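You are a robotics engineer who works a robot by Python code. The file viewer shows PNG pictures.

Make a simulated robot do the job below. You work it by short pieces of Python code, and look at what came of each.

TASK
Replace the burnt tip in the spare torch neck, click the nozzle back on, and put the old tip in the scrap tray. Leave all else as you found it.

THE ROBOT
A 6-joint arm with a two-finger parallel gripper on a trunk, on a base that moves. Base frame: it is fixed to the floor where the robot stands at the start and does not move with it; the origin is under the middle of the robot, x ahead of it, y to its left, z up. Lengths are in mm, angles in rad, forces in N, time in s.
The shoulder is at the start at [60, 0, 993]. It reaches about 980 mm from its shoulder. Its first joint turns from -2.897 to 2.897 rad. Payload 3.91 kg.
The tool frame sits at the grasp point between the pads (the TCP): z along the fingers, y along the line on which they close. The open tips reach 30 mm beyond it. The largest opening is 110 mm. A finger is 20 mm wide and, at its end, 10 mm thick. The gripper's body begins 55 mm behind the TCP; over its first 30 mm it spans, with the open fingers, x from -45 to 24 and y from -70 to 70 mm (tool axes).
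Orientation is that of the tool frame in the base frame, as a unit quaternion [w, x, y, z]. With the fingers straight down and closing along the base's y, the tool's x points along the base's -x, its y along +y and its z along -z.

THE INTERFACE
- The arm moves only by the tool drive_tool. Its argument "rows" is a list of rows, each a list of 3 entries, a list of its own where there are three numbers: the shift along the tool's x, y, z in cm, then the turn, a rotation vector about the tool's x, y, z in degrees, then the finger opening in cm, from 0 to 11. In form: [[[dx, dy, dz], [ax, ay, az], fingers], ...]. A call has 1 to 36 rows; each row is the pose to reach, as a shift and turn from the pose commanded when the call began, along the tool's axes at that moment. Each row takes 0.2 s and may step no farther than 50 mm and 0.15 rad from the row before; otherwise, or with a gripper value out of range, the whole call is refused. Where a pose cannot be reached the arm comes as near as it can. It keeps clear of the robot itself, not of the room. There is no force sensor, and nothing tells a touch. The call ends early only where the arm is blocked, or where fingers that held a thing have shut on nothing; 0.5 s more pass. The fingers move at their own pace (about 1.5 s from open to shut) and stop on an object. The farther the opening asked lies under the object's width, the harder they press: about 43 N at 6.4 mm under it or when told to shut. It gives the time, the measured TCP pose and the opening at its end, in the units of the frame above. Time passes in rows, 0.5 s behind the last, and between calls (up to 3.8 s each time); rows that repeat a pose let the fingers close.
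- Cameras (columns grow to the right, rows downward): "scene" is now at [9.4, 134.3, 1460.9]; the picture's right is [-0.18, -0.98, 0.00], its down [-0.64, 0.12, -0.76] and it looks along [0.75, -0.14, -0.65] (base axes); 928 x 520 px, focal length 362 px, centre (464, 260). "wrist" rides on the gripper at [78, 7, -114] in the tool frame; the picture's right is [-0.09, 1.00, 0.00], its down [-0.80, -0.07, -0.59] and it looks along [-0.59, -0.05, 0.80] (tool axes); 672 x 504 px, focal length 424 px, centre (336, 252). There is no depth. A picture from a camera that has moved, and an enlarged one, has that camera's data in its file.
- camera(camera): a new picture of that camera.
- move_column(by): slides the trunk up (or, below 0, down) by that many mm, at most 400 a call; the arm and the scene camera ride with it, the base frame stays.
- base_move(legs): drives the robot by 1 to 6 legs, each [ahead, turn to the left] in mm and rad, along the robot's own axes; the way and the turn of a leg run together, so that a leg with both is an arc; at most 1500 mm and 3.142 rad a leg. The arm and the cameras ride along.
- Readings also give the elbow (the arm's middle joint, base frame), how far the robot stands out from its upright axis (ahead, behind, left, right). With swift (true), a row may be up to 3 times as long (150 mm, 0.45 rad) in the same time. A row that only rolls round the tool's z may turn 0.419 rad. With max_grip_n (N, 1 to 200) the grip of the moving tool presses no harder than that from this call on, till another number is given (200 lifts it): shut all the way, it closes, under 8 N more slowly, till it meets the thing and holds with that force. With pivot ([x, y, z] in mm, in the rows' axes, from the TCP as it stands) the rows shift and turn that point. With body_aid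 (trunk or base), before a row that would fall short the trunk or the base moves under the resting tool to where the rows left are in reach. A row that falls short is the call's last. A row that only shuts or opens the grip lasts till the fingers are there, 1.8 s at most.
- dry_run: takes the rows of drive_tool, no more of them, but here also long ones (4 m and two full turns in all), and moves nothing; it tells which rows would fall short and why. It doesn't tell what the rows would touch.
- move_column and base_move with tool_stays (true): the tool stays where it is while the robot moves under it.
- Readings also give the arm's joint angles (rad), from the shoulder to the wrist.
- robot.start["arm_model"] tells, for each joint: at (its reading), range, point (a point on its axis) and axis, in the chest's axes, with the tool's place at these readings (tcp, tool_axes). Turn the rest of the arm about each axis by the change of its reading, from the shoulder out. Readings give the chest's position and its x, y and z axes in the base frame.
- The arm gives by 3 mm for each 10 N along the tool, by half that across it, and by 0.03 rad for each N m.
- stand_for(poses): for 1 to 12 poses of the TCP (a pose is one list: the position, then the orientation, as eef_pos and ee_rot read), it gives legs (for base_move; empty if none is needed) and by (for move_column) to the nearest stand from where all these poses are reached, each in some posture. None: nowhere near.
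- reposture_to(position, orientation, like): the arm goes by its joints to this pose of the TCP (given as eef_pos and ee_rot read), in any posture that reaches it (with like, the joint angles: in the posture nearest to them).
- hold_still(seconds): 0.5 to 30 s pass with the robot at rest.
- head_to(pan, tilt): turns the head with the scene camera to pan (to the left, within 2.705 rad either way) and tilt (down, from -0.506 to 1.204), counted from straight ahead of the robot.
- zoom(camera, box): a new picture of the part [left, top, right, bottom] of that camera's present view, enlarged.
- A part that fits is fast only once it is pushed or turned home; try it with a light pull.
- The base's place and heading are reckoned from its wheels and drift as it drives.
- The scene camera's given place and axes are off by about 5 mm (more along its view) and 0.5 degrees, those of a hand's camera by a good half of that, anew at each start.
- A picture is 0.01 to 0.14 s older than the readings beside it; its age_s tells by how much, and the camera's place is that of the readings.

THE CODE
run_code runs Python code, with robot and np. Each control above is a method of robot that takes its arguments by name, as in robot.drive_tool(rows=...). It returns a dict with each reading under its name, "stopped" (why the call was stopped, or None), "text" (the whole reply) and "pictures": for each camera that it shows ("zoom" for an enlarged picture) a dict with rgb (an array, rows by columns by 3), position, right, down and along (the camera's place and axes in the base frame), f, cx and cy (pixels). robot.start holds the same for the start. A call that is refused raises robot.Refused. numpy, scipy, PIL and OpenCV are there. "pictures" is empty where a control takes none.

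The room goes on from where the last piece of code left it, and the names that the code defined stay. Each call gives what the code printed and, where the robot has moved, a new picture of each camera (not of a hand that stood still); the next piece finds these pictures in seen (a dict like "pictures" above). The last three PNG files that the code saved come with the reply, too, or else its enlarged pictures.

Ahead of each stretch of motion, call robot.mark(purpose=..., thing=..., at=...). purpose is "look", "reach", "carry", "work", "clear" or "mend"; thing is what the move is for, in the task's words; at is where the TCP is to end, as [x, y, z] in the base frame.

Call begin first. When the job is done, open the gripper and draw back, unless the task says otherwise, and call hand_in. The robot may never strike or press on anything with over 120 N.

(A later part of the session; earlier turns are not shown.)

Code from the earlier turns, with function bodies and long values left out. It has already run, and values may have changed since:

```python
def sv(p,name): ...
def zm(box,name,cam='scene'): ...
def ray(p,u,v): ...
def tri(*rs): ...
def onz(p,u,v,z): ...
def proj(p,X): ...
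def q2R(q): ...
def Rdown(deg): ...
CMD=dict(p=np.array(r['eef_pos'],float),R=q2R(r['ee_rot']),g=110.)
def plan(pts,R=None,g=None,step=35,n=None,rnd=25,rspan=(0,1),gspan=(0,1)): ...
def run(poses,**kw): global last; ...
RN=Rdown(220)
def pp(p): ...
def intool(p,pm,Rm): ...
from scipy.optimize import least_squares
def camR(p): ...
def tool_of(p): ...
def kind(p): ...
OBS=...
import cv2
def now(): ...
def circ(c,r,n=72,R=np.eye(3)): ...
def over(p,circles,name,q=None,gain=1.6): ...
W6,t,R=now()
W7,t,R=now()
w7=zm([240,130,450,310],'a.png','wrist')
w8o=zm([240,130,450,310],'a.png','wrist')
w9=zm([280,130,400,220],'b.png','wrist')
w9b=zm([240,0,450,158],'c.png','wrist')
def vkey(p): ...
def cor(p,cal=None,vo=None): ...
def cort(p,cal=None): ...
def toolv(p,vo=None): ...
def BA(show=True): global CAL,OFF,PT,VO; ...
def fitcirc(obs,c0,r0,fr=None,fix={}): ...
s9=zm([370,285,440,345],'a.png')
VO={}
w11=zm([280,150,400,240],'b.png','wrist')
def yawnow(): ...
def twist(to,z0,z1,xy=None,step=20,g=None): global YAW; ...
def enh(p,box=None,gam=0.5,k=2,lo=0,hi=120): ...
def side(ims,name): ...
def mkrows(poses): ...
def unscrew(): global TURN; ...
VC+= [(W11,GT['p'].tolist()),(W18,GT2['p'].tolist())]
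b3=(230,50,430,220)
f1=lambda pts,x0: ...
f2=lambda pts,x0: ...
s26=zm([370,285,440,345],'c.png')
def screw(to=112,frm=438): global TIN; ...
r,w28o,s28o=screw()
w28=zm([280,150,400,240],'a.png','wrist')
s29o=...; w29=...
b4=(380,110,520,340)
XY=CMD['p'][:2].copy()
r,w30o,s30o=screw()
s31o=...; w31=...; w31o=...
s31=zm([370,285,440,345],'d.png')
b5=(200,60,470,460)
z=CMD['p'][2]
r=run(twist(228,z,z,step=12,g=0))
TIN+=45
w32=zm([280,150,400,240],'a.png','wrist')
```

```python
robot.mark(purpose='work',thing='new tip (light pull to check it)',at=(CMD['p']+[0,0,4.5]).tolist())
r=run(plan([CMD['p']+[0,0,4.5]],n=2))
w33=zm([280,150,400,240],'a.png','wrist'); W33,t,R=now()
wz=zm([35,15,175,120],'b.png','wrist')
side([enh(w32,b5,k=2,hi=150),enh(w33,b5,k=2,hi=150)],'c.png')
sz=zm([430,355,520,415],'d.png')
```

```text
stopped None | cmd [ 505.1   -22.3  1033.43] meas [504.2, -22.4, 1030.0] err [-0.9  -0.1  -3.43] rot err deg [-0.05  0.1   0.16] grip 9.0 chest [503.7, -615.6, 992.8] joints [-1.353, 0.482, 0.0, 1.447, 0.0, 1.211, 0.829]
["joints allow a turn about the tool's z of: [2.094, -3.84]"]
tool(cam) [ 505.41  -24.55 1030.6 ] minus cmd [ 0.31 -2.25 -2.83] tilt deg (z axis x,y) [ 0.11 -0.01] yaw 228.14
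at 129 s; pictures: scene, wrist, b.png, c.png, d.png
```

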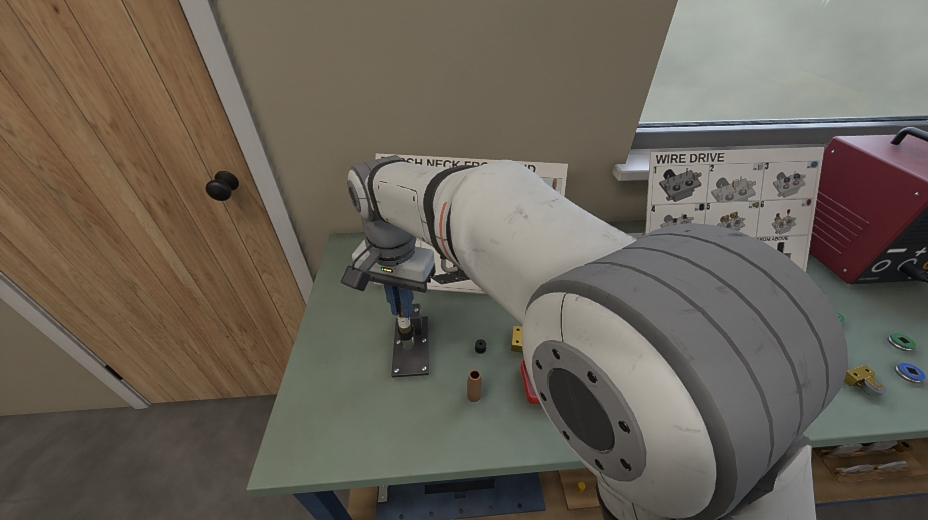

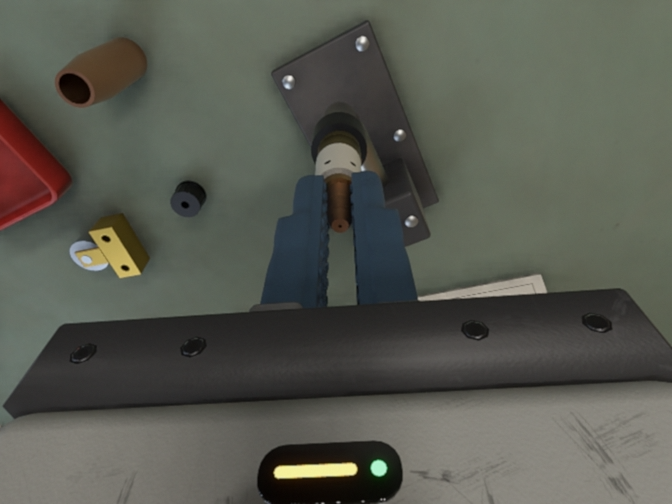

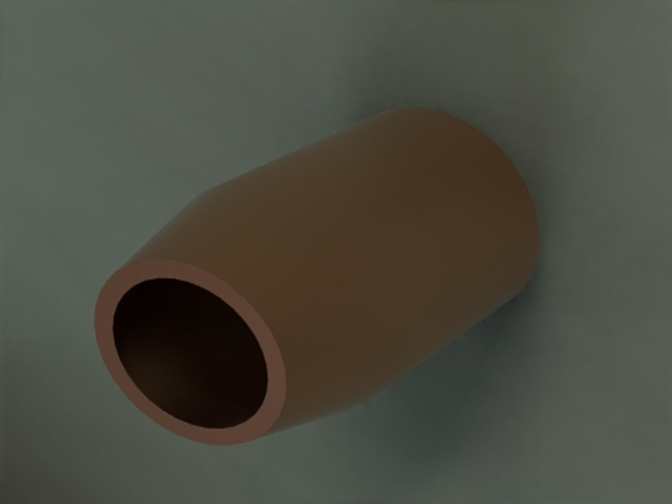

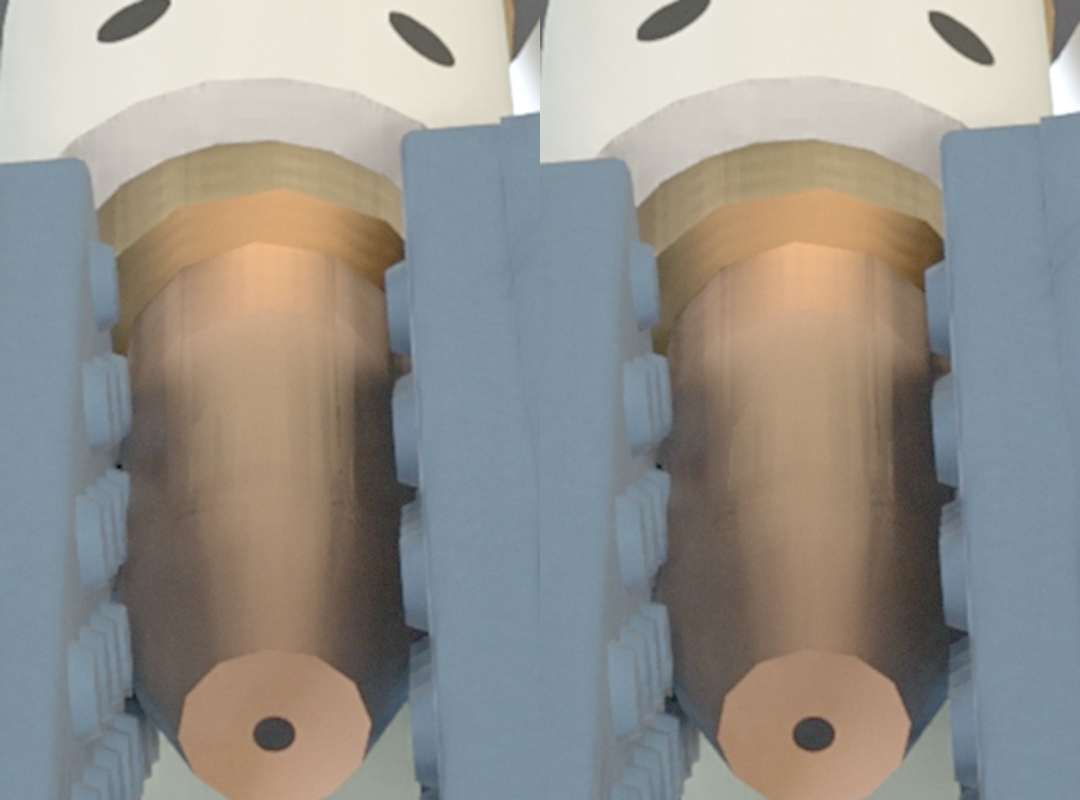

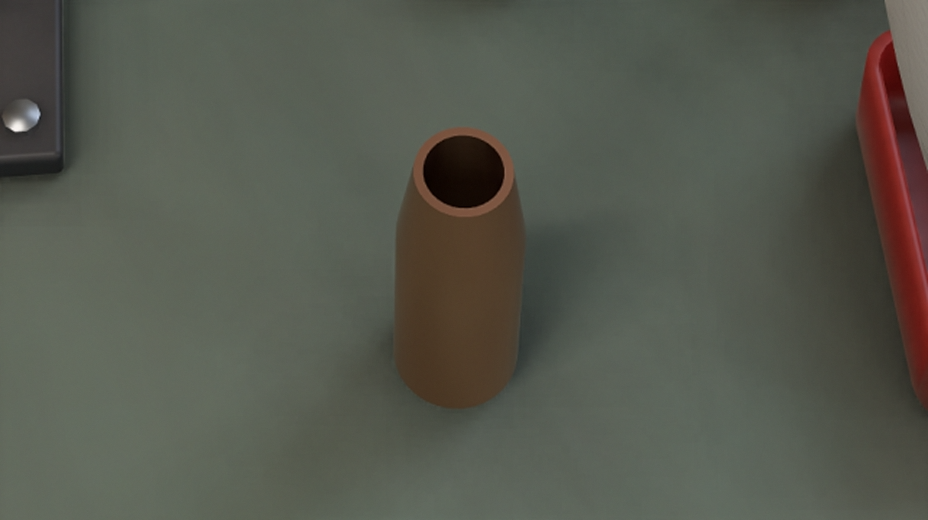

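```python
robot.mark(purpose='clear',thing='new tip',at=[505.1,-22.3,1070])
r=run([(CMD['p'],CMD['R'],22)])
s34=zm([370,285,440,345],'d.png')
robot.mark(purpose='reach',thing='nozzle',at=[588,-135,892.5])
r=run(plan([[505.1,-22.3,1082],[588,-135,1050],[588,-135,892.5]],R=RN,g=44,gspan=(0,.4),rspan=(.1,.6),step=42,rnd=28)); YAW=220.
W35,t,R=now()
w35=zm([240,130,450,310],'d.png','wrist')
s35=zm([370,285,440,345],'a.png')
side([w8o['rgb'],w35['rgb']],'b.png')
side([enh(s9,b4,k=3,hi=200),enh(s35,b4,k=3,hi=200)],'c.png')
```

```text
stopped None | cmd [ 505.1   -22.3  1033.43] meas [503.6, -23.7, 1034.0] err [-1.5  -1.4   0.57] rot err deg [0.   0.   0.16] grip 22.1 chest [503.7, -616.0, 993.1] joints [-1.354, 0.48, 0.0, 1.442, 0.0, 1.218, 0.829]
["joints allow a turn about the tool's z of: [2.094, -3.84]"]
stopped None | cmd [ 588.  -135.   892.5] meas [585.5, -136.7, 894.5] err [-2.5 -1.7  2. ] rot err deg [ 0.04 -0.11 -0.12] grip 44.0 chest [503.7, -615.9, 993.0] joints [-1.201, 0.391, 0.0, 2.018, 0.0, 0.731, 0.819]
["joints allow a turn about the tool's z of: [2.094, -3.84]"]
tool(cam) [ 587.3  -136.73  894.18] minus cmd [-0.7  -1.73  1.68] tilt deg (z axis x,y) [0.1  0.22] yaw 220.06
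at 133 s; pictures: scene, wrist, a.png, b.png, c.png
```

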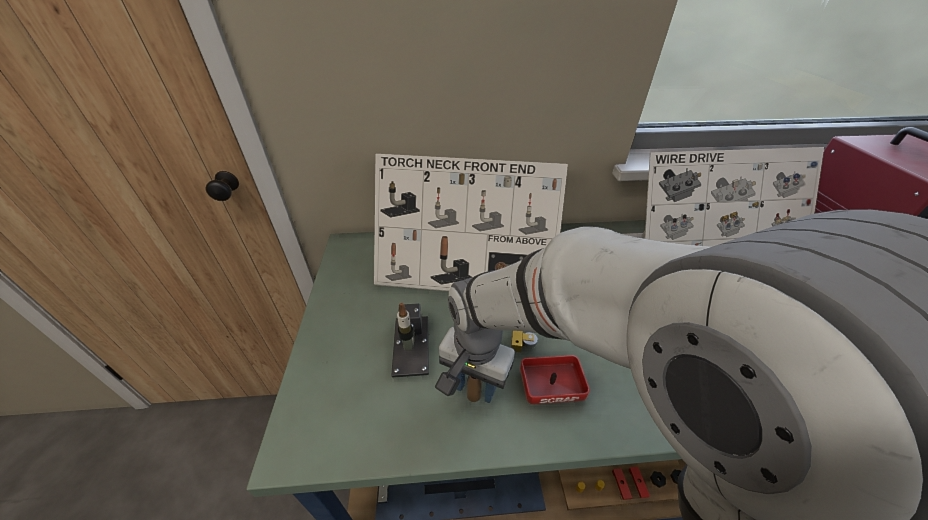

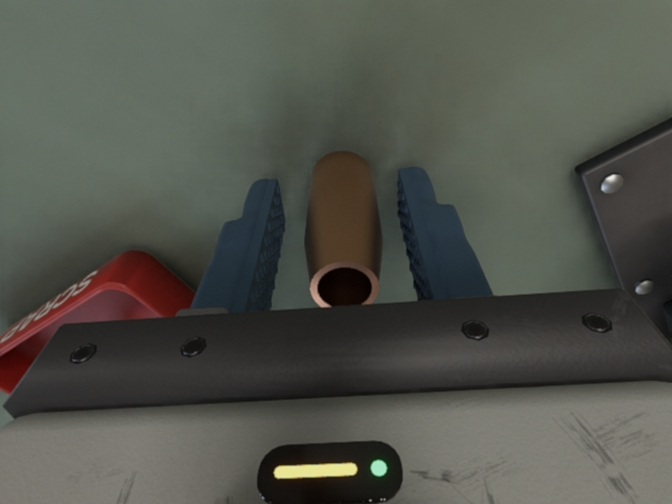

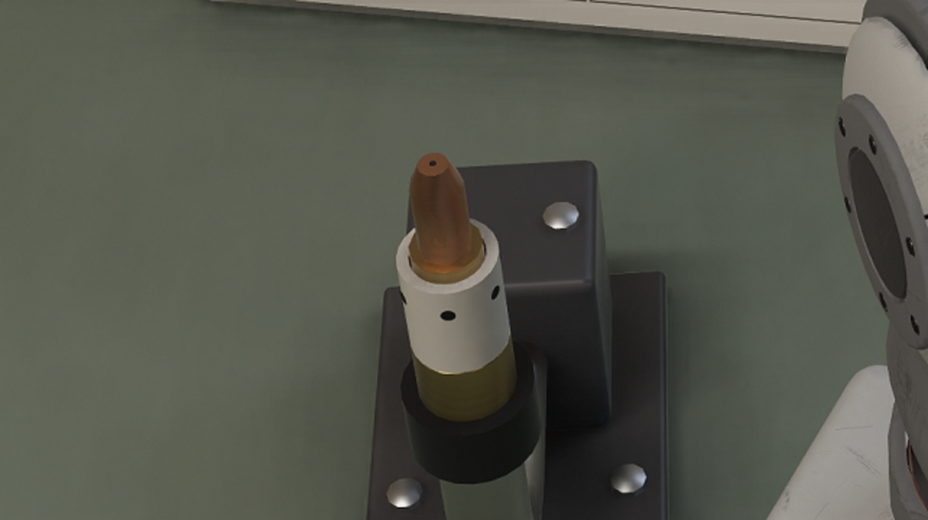

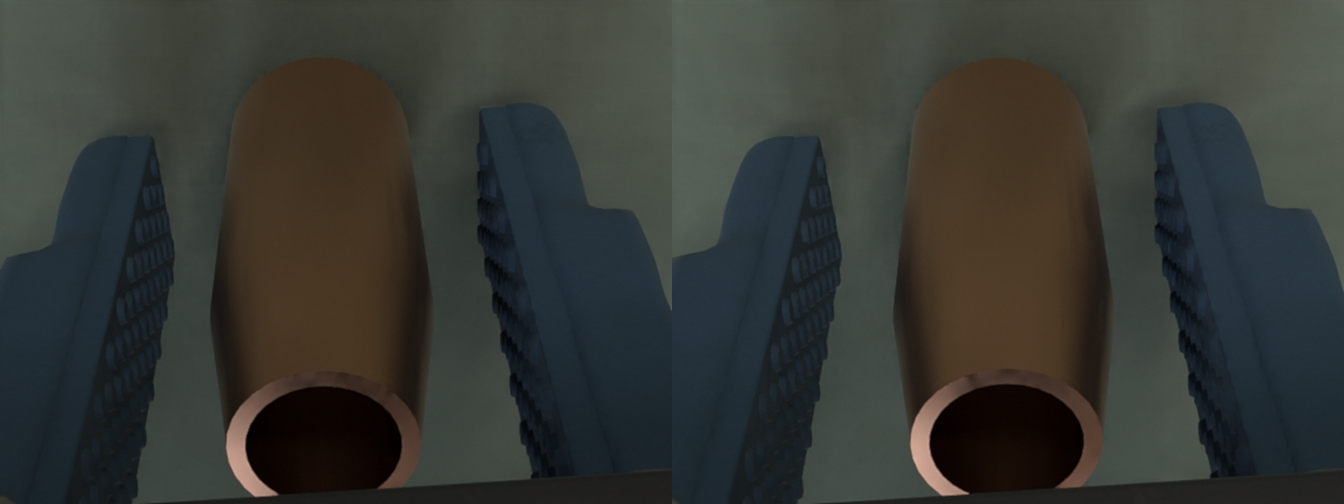

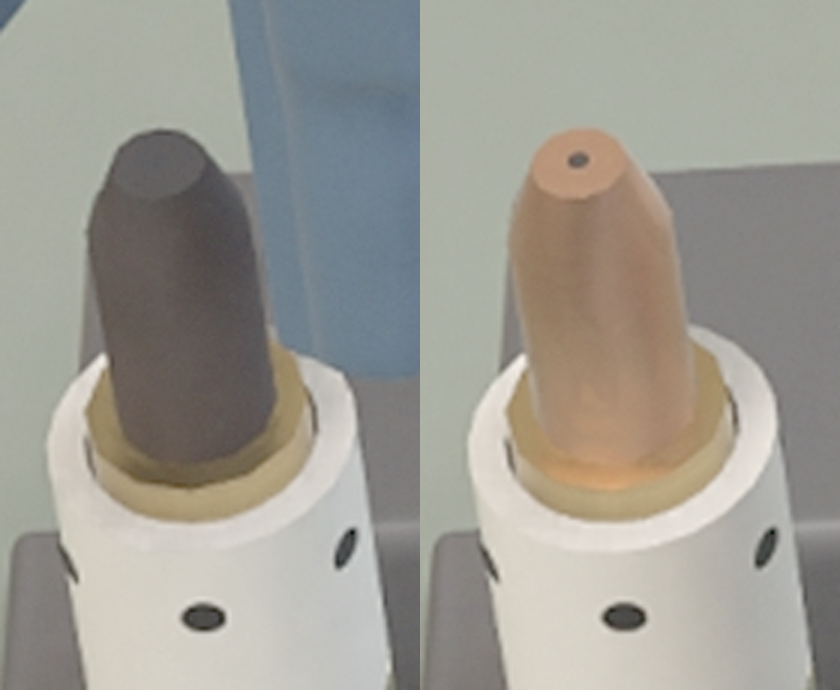

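```python
r=run([(CMD['p'],RN,0)])
w36=zm([240,130,450,310],'d.png','wrist')
assert 24<r['grip_width']<27
robot.mark(purpose='carry',thing='nozzle (back onto the torch neck)',at=[506.2,-21.3,997])
r=run(plan([[588,-135,1100],[506.2,-21.3,1100],[506.2,-21.3,1042]],step=38,rnd=24))
W37,t,R=now()
w37=zm([240,130,450,310],'d.png','wrist'); w37b=zm([240,0,450,158],'d.png','wrist')
side([w7['rgb'],w37['rgb']],'c.png')
w37c=zm([280,100,400,190],'b.png','wrist')
s37=zm([370,285,440,345],'a.png')
```

```text
stopped None | cmd [ 588.  -135.   892.5] meas [585.6, -136.3, 894.2] err [-2.4 -1.3  1.7] rot err deg [ 0.04 -0.11 -0.12] grip 25.4 chest [503.7, -615.9, 993.0] joints [-1.201, 0.393, 0.0, 2.018, -0.002, 0.731, 0.819]
["joints allow a turn about the tool's z of: [2.094, -3.84]"]
stopped None | cmd [ 506.2  -21.3 1042. ] meas [504.7, -21.3, 1041.7] err [-1.5  0.  -0.3] rot err deg [ 0.04 -0.11 -0.12] grip 25.4 chest [503.7, -615.8, 993.0] joints [-1.353, 0.476, 0.0, 1.424, 0.0, 1.241, 0.97]
["joints allow a turn about the tool's z of: [1.92, -3.84]"]
tool(cam) [ 504.19  -21.14 1042.2 ] minus cmd [-2.01  0.16  0.2 ] tilt deg (z axis x,y) [0.02 0.1 ] yaw 220.01
at 138 s; pictures: scene, wrist, c.png, b.png, a.png
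```

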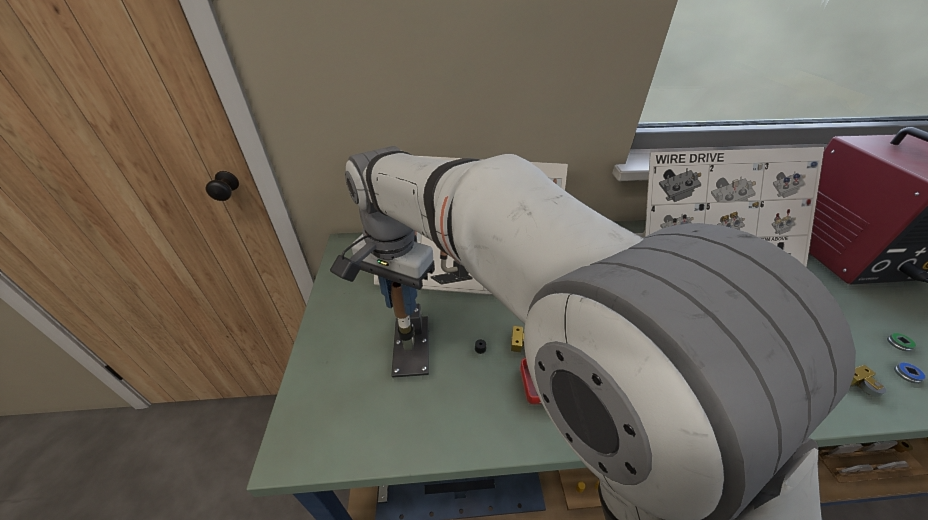

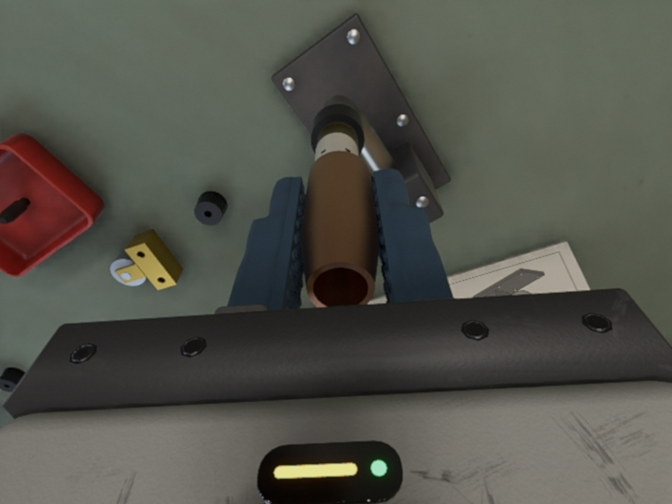

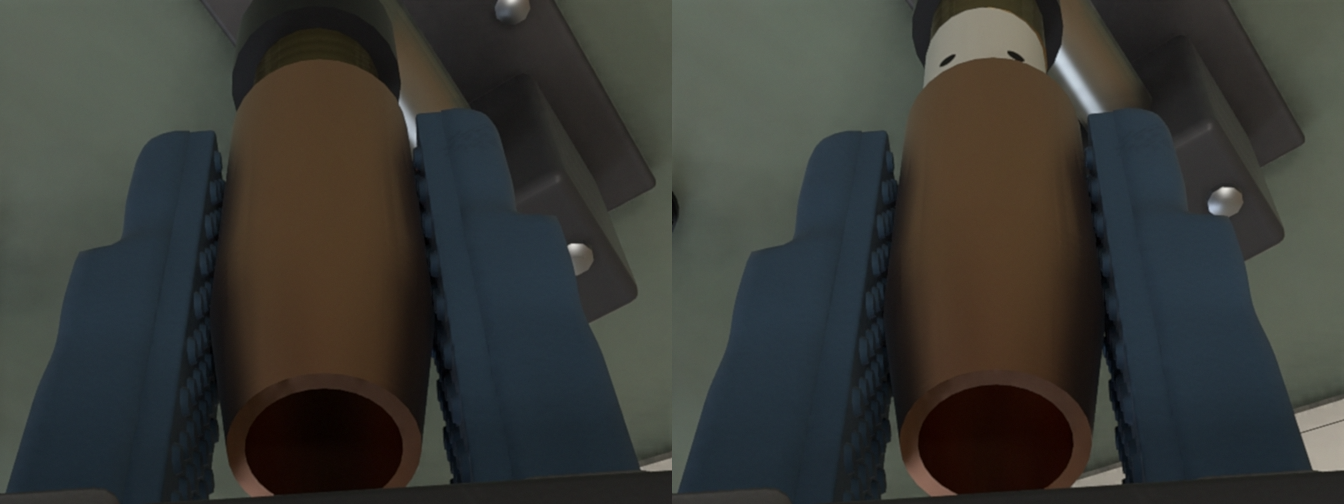

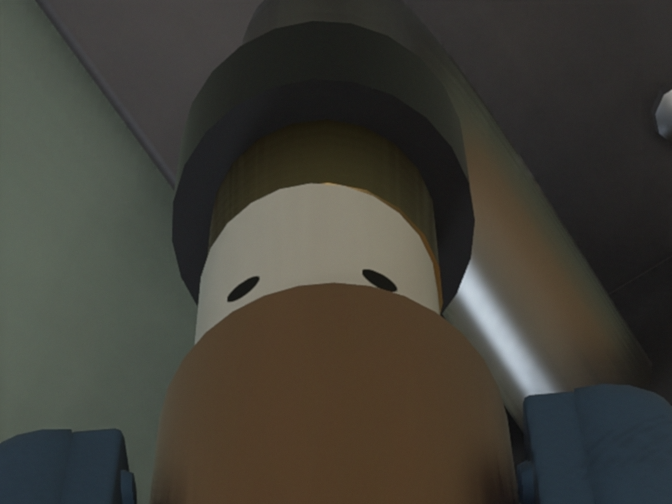

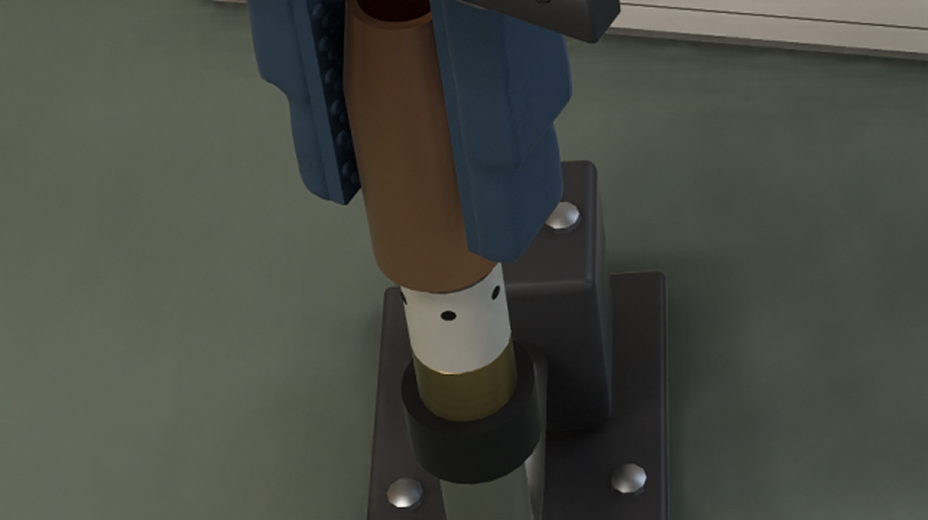

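```python
def match(p,uv,q,h=26):
    u,v=int(round(uv[0])),int(round(uv[1])); T_=p['rgb'][v-h:v+h+1,u-h:u+h+1]
    x0=max(u-70,0);y0=max(v-70,0)
    m=cv2.matchTemplate(q['rgb'][y0:v+70,x0:u+70],T_,cv2.TM_CCOEFF_NORMED); _,mx,_,(x,y)=cv2.minMaxLoc(m)
    dx=.5*(m[y,x-1]-m[y,x+1])/(m[y,x-1]-2*m[y,x]+m[y,x+1]); dy=.5*(m[y-1,x]-m[y+1,x])/(m[y-1,x]-2*m[y,x]+m[y+1,x])
    return x0+x+h+dx+uv[0]-u,y0+y+h+dy+uv[1]-v,mx
for n,uv in zip(('s1','s2','s3'),[(361.5,107),(158.5,256.5),(515,370.5)]):
    u,v,m=match(w9b,uv,w37b); print(n,u,v,m); OBS[n].append((w37b,u,v))
OBS['dh1']=[(w9,244.5,75),(w11,247,57.5),(w37c,243,289),(s9,447.7,315.7),(s37,448.5,315.5)]
OBS['dh2']=[(w9,377,66.5),(w11,391,48),(w37c,380,280.5)]
VC.append((W37,CMD['p'].tolist()))
BA(False)
t6,R6=toolv(W6); t,R=toolv(W37)
ax=PT['oldtip'][:2]; nb=R6.T@(np.r_[PT['noz'][:2],PT['noz'][2]-68]-t6)
print('axis',ax,'noz',PT['noz'],'dif',PT['dif'],'bottom in tool',nb,'bottom now',t+R@nb, 'at W7',toolv(W7)[0]+toolv(W7)[1]@nb)
K,e=fitcirc([(w37c,[(330,283),(270,292),(215,326),(185,360),(395,291),(445,318),(480,354)]),(s37,[(435,291),(405,287),(385,276),(377,260),(465,285),(485,274),(496,263)])],[506,-22,1000],13,fix={3:13})
print(K,e)
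over(s37,[(K[:3],13),(PT['dif'],10)],'a.png')
```

```text
s1 363.81165 116.14426 0.9920253157615662
s2 156.74817 267.76953 0.9910959005355835
s3 520.0354 383.43115 0.996823787689209
cal [-1.33 -0.86 -1.59  0.07 -0.05  0.01  1.01  0.55 -6.87  0.33  0.   -0.49
 -0.37  0.54  0.02 -0.66 -0.53  0.52] 
sd [0.27 0.37 0.81 0.08 0.07 0.07 1.51 1.54 1.49 0.13 0.11 0.09 0.11 0.18
 0.49 0.3  0.3  0.3 ] rms 0.4695709015994136 max 1.899789068161469
view [697.4, -233.0, 1226.3] [-0.55 -0.55  1.01]
view [508, -8, 1072] [-0.67 -1.67  1.2 ]
view [506.5, -20.5, 1018] [ 0.13 -0.29  0.36]
view [506.8, -20.6, 997] [-0.56 -0.76  0.33]
view [506.8, -20.6, 1015] [-0.66 -0.57  0.57]
view [506.8, -20.6, 1050] [-1.22 -0.65 -0.02]
view [940.5, -21.5, 935.0] [-0.23 -1.29 -0.52]
view [507.0, -20.85, 1030.5] [-0.69 -0.59  0.93]
view [507.0, -20.85, 1040.5] [-0.84  0.58  1.01]
view [941.6079048042641, -19.600661947117228, 898.7607776662878] [-0.86  0.2   0.48]
view [942.1288340186162, -20.998386080712443, 897.8607776662878] [-1.42 -0.15 -0.89]
view [506.7, -22.0, 1041.0] [ 0.21 -1.47  0.42]
view [506.2, -21.3, 1042.0] [-1.12 -0.24  0.34]
axis [505.99 -21.74] noz [ 505.72  -21.9  1023.55] dif [505.77 -22.39 994.67] bottom in tool [ 0.6  -0.16 41.78] bottom now [ 504.77  -21.96 1000.56] at W7 [505.78 -21.5  973.79]
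[505.15 -21.43 998.93  13.  ] 0.3394262715526093
at 138 s; pictures: a.png
```

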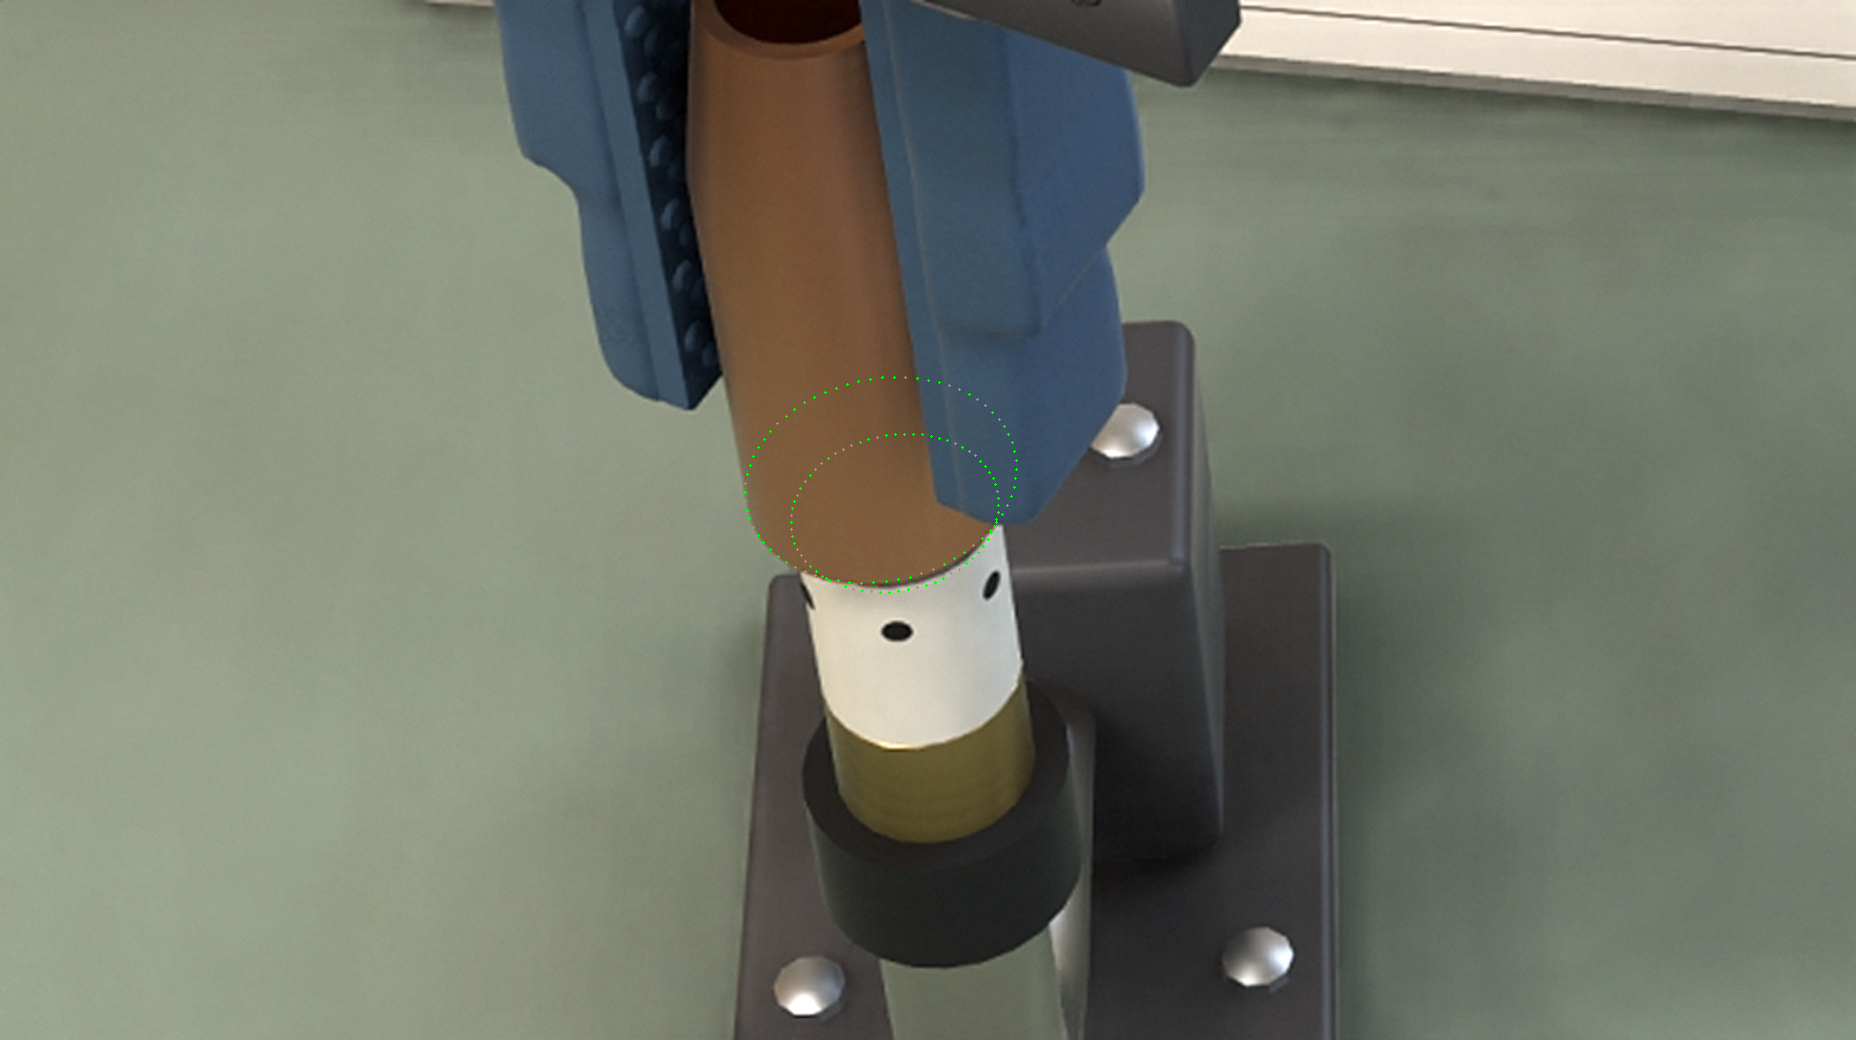

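```python
c0=np.array([507.3,-21.6,0])
r=run([(c0+[0,0,z],RN,0) for z in (1040.5,1038.5,1036,1032,1028,1026)])
W38,t,R=now()
w38=zm([240,130,450,310],'d.png','wrist'); w38b=zm([240,0,450,158],'d.png','wrist')
side([w37['rgb'],w38['rgb']],'c.png')
w38c=zm([280,100,400,190],'b.png','wrist')
s38=zm([370,285,440,345],'a.png')
```

```text
stopped None | cmd [ 507.3  -21.6 1026. ] meas [505.7, -22.4, 1037.3] err [-1.6 -0.8 11.3] rot err deg [0.46 0.41 0.13] grip 25.4 chest [503.4, -618.8, 992.6] joints [-1.347, 0.478, 0.0, 1.435, 0.007, 1.222, 0.962]
["joints allow a turn about the tool's z of: [1.92, -3.84]"]
tool(cam) [ 507.19  -21.93 1039.53] minus cmd [-0.11 -0.33 13.53] tilt deg (z axis x,y) [-0.35  0.52] yaw 219.97
at 139 s; pictures: scene, wrist, c.png, b.png, a.png
```

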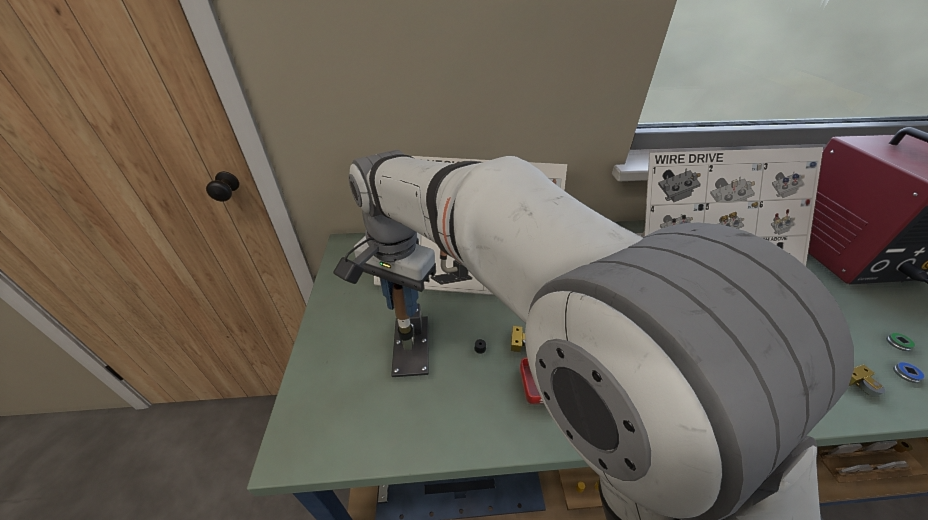

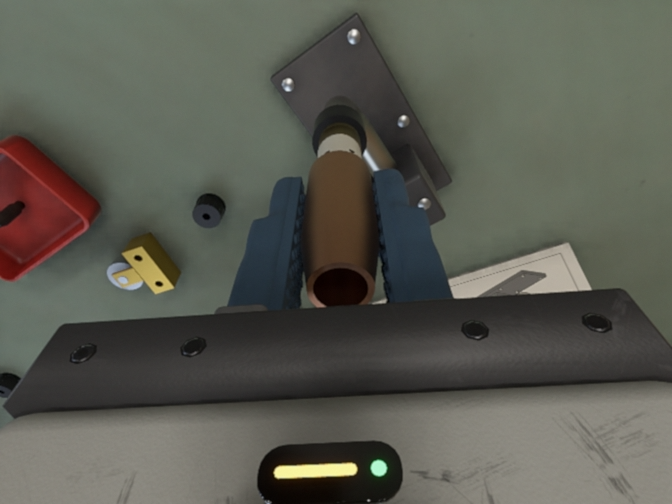

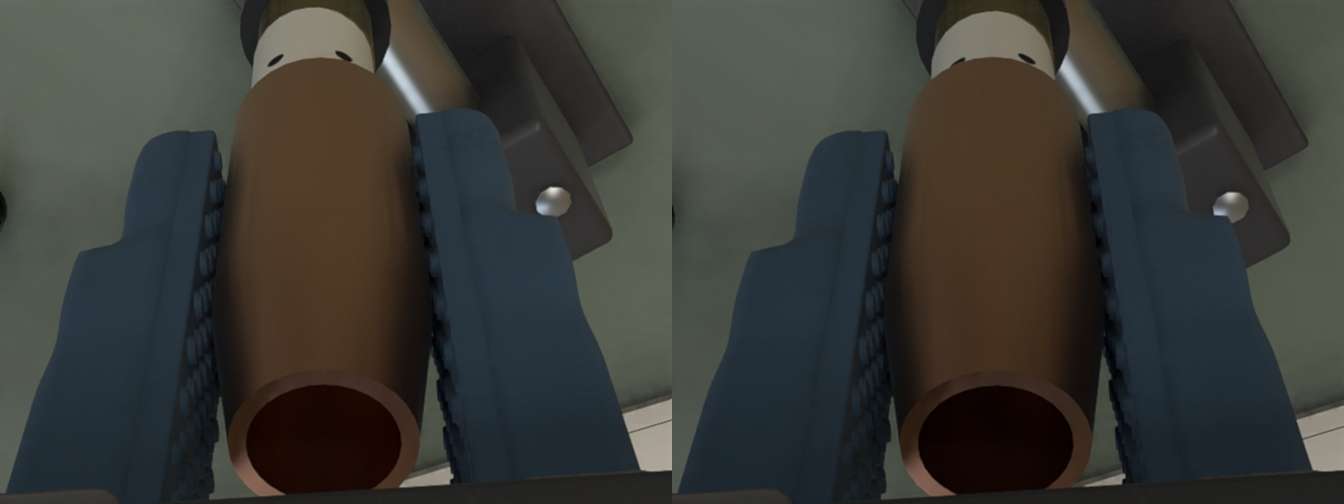

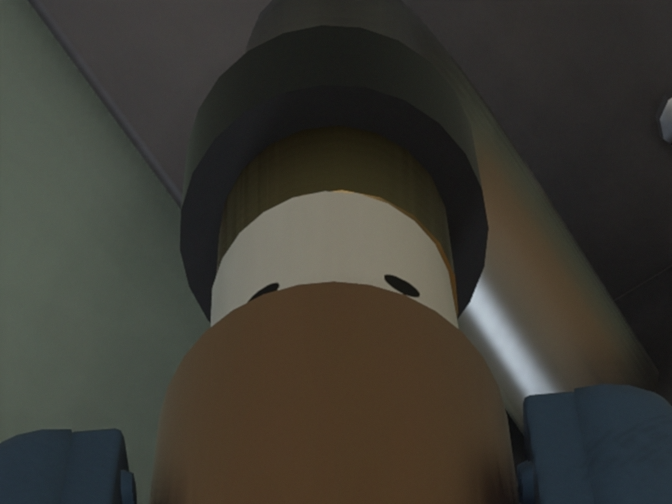

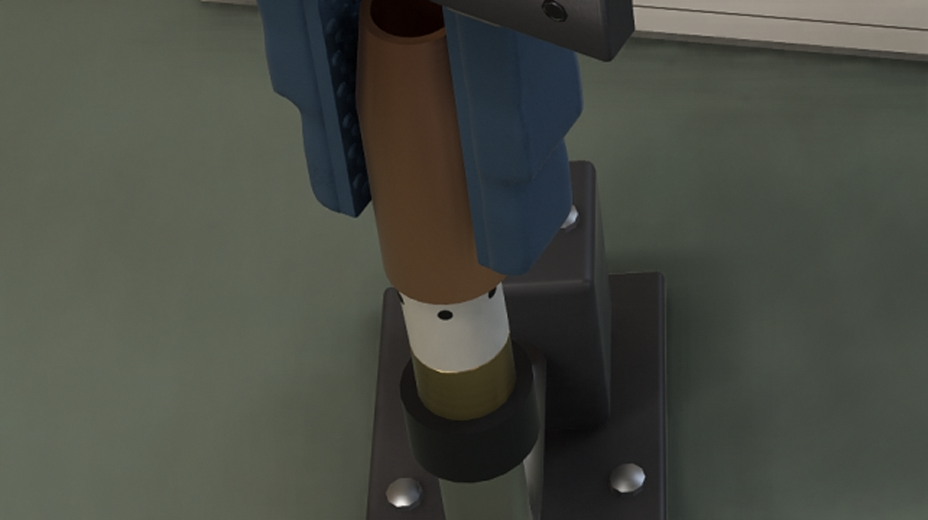

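```python
for n,uv in zip(('s1','s2','s3'),[(361.5,107),(158.5,256.5),(515,370.5)]):
    u,v,m=match(w9b,uv,w38b); print(n,u,v,m); OBS[n].append((w38b,u,v))
def loc(Wp,obs,pts):
    def res(o):
        r=[]
        for (p,u,v),X in zip(obs,pts): r+=list((proj(cor(p,None,{vkey(p):o}),X)-[u,v])/p['f']/0.0004)
        return np.r_[r,o/[.8,.8,.8,.06,.06,.06]]
    s_=least_squares(res,np.zeros(6)); VO[vkey(Wp)]=s_.x; print('fit',s_.x,abs(s_.fun).max()); return toolv(Wp)
t,R=loc(W38,[OBS[n].pop() for n in ('s1','s2','s3')]+[(w38c,402,286)],[PT['s1'],PT['s2'],PT['s3'],PT['dh2']])
print('bottom now',t+R@nb)
K2,e=fitcirc([(w38c,[(330,282),(270,291),(215,325),(185,359),(395,290),(445,317),(480,353)]),(s38,[(444,304),(414,300),(394,289),(386,273),(474,298),(494,287),(505,276)])],[506,-22,1000],13,fix={3:13})
print(K2,e)
b6=(360,230,550,430)
side([enh(s35,b6,k=3,hi=220),enh(s37,b6,k=3,hi=220),enh(s38,b6,k=3,hi=220)],'a.png')
for p in (s35,s37,s38): print(proj(cor(p),PT['dh1']),proj(cor(p),PT['s4']),p['position'])
```

```text
s1 364.83337 115.89111 0.9864693284034729
s2 154.81262 269.9245 0.982792317867279
s3 522.7129 386.20203 0.9941255450248718
fit [ 0.21 -0.66 -0.68  0.    0.09  0.03] 1.4581296913003268
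bottom now [506.52 -22.67 996.97]
[506.81 -22.05 994.72  13.  ] 0.5182627403753681
[448.35 315.03] [626.66 477.84] [ 422.5 -420.8 1459.8]
[448.5  315.05] [626.79 477.81] [ 422.5 -420.7 1459.8]
[447.27 313.92] [625.68 477.34] [ 422.4 -422.9 1460.4]
at 139 s; pictures: a.png
```

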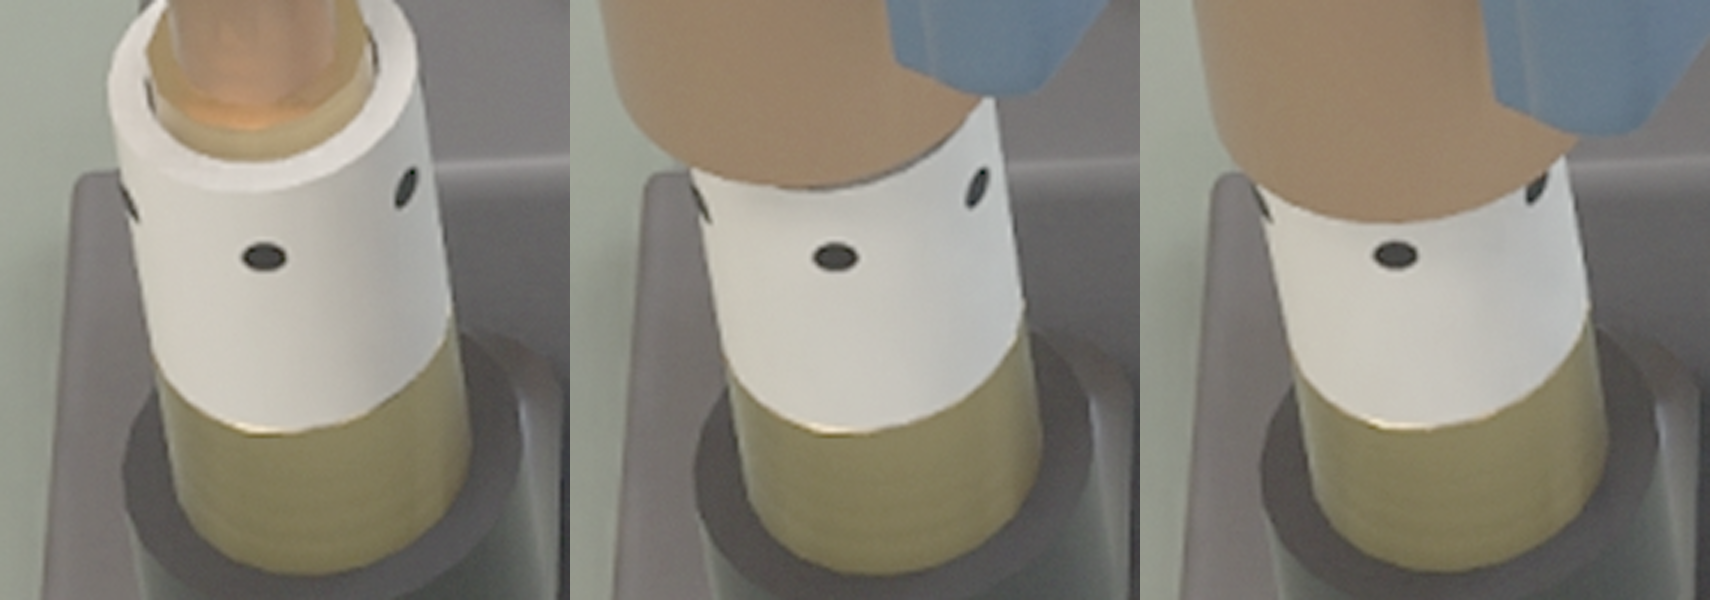

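```python
robot.mark(purpose='mend',thing='nozzle (centre it over the diffuser)',at=[506.7,-21.6,1039.5])
r=run([(np.array([507.3,-21.6,1032]),RN,0),(np.array([507.1,-21.6,1038]),RN,0),(np.array([506.7,-21.6,1039.8]),RN,0)])
W39,t,R=now()
w39c=zm([280,100,400,190],'b.png','wrist')
s39=zm([370,285,440,345],'a.png')
side([enh(s35,b6,k=3,hi=220),enh(s38,b6,k=3,hi=220),enh(s39,b6,k=3,hi=220)],'a.png')
```

```text
stopped None | cmd [ 506.7  -21.6 1039.8] meas [506.8, -22.6, 1040.5] err [ 0.1 -1.   0.7] rot err deg [ 0.15 -0.07 -0.12] grip 25.4 chest [503.4, -617.8, 993.2] joints [-1.349, 0.475, 0.0, 1.429, -0.002, 1.237, 0.965]
["joints allow a turn about the tool's z of: [1.92, -3.84]"]
tool(cam) [ 506.94  -23.02 1040.71] minus cmd [ 0.24 -1.42  0.91] tilt deg (z axis x,y) [0.07 0.04] yaw 219.95
at 140 s; pictures: scene, wrist, b.png, a.png
```

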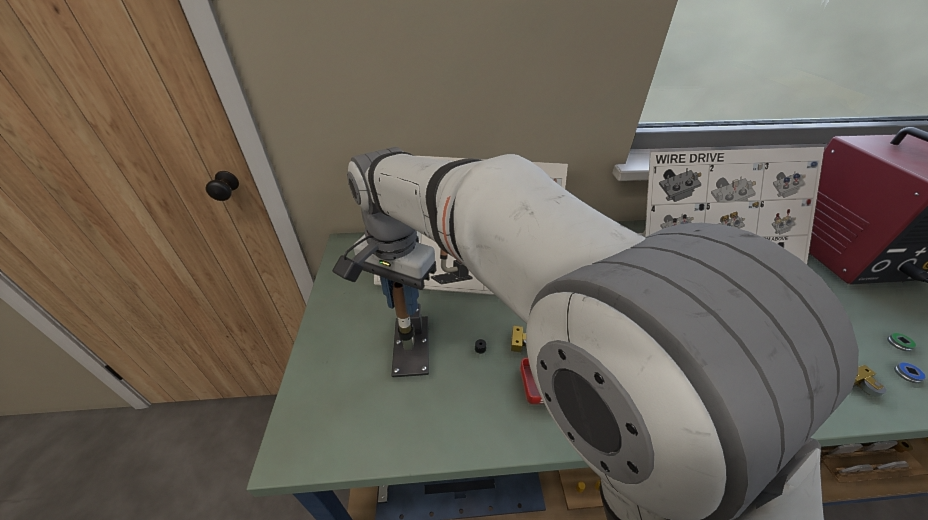

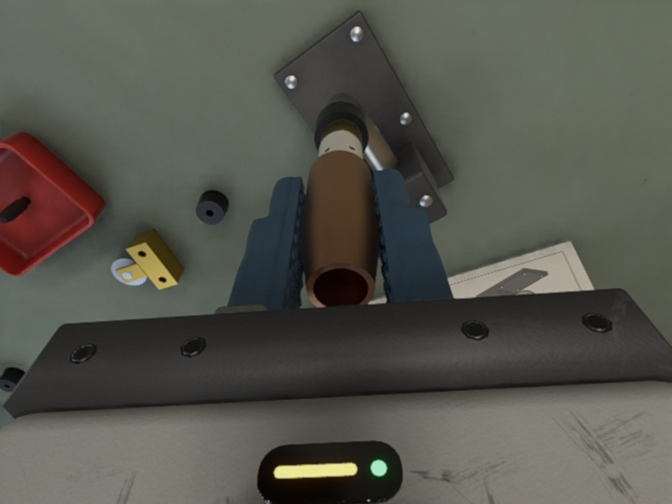

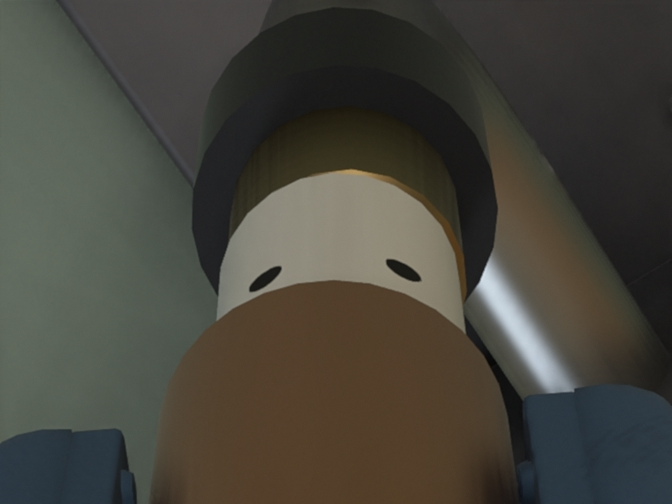

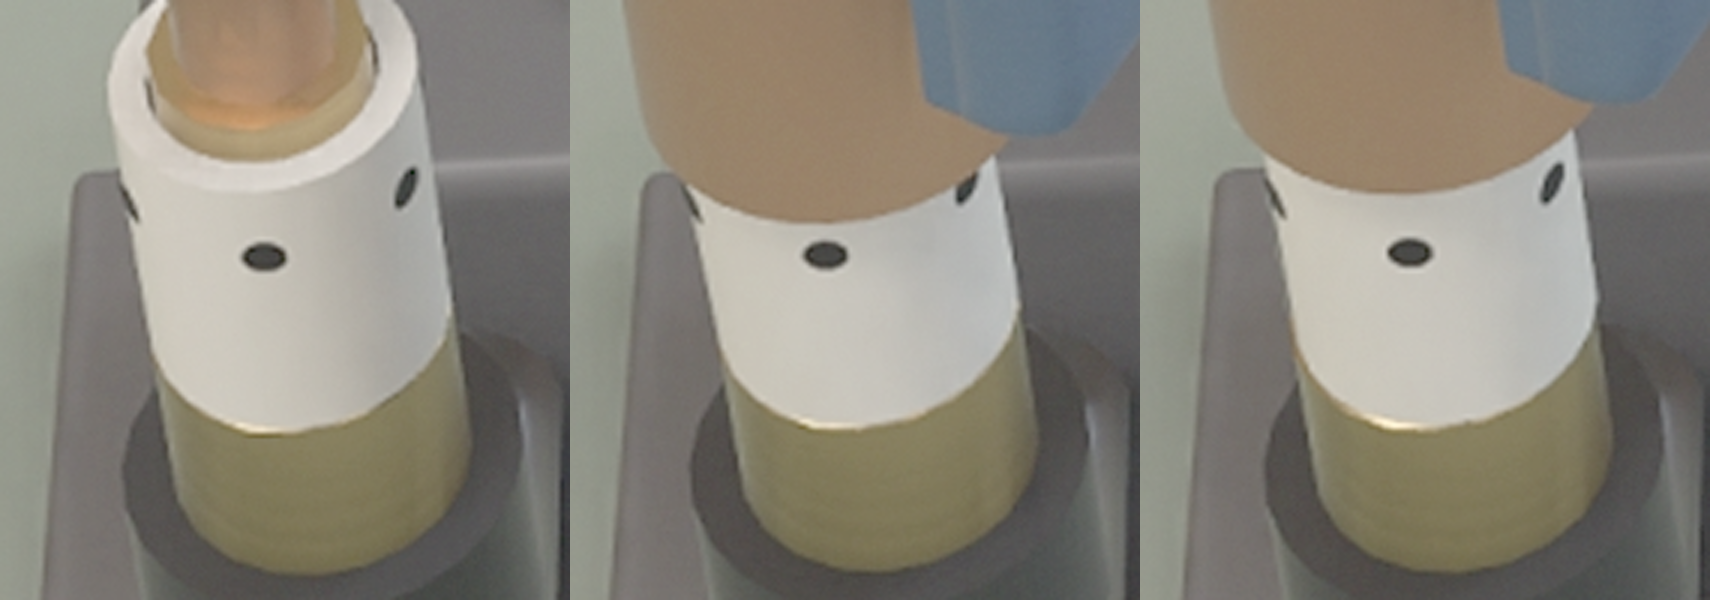

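```python
c0=np.array([505.4,-21.6,0])
r=run([(np.array([505.9,-21.6,1039.6]),RN,0)]+[(c0+[0,0,z],RN,0) for z in (1039.2,1038,1036,1034,1033)])
W40,t,R=now()
w40c=zm([280,100,400,190],'b.png','wrist')
s40=zm([370,285,440,345],'a.png')
side([enh(s38,b6,k=3,hi=220),enh(s39,b6,k=3,hi=220),enh(s40,b6,k=3,hi=220)],'a.png')
```

```text
stopped None | cmd [ 505.4  -21.6 1033. ] meas [502.7, -23.4, 1038.3] err [-2.7 -1.8  5.3] rot err deg [ 0.4  -0.1  -0.01] grip 25.4 chest [503.4, -618.3, 993.6] joints [-1.354, 0.476, 0.0, 1.435, -0.003, 1.225, 0.972]
["joints allow a turn about the tool's z of: [1.92, -3.84]"]
tool(cam) [ 504.14  -21.64 1038.58] minus cmd [-1.26 -0.04  5.58] tilt deg (z axis x,y) [0.12 0.31] yaw 220.08
at 141 s; pictures: scene, wrist, b.png, a.png
```

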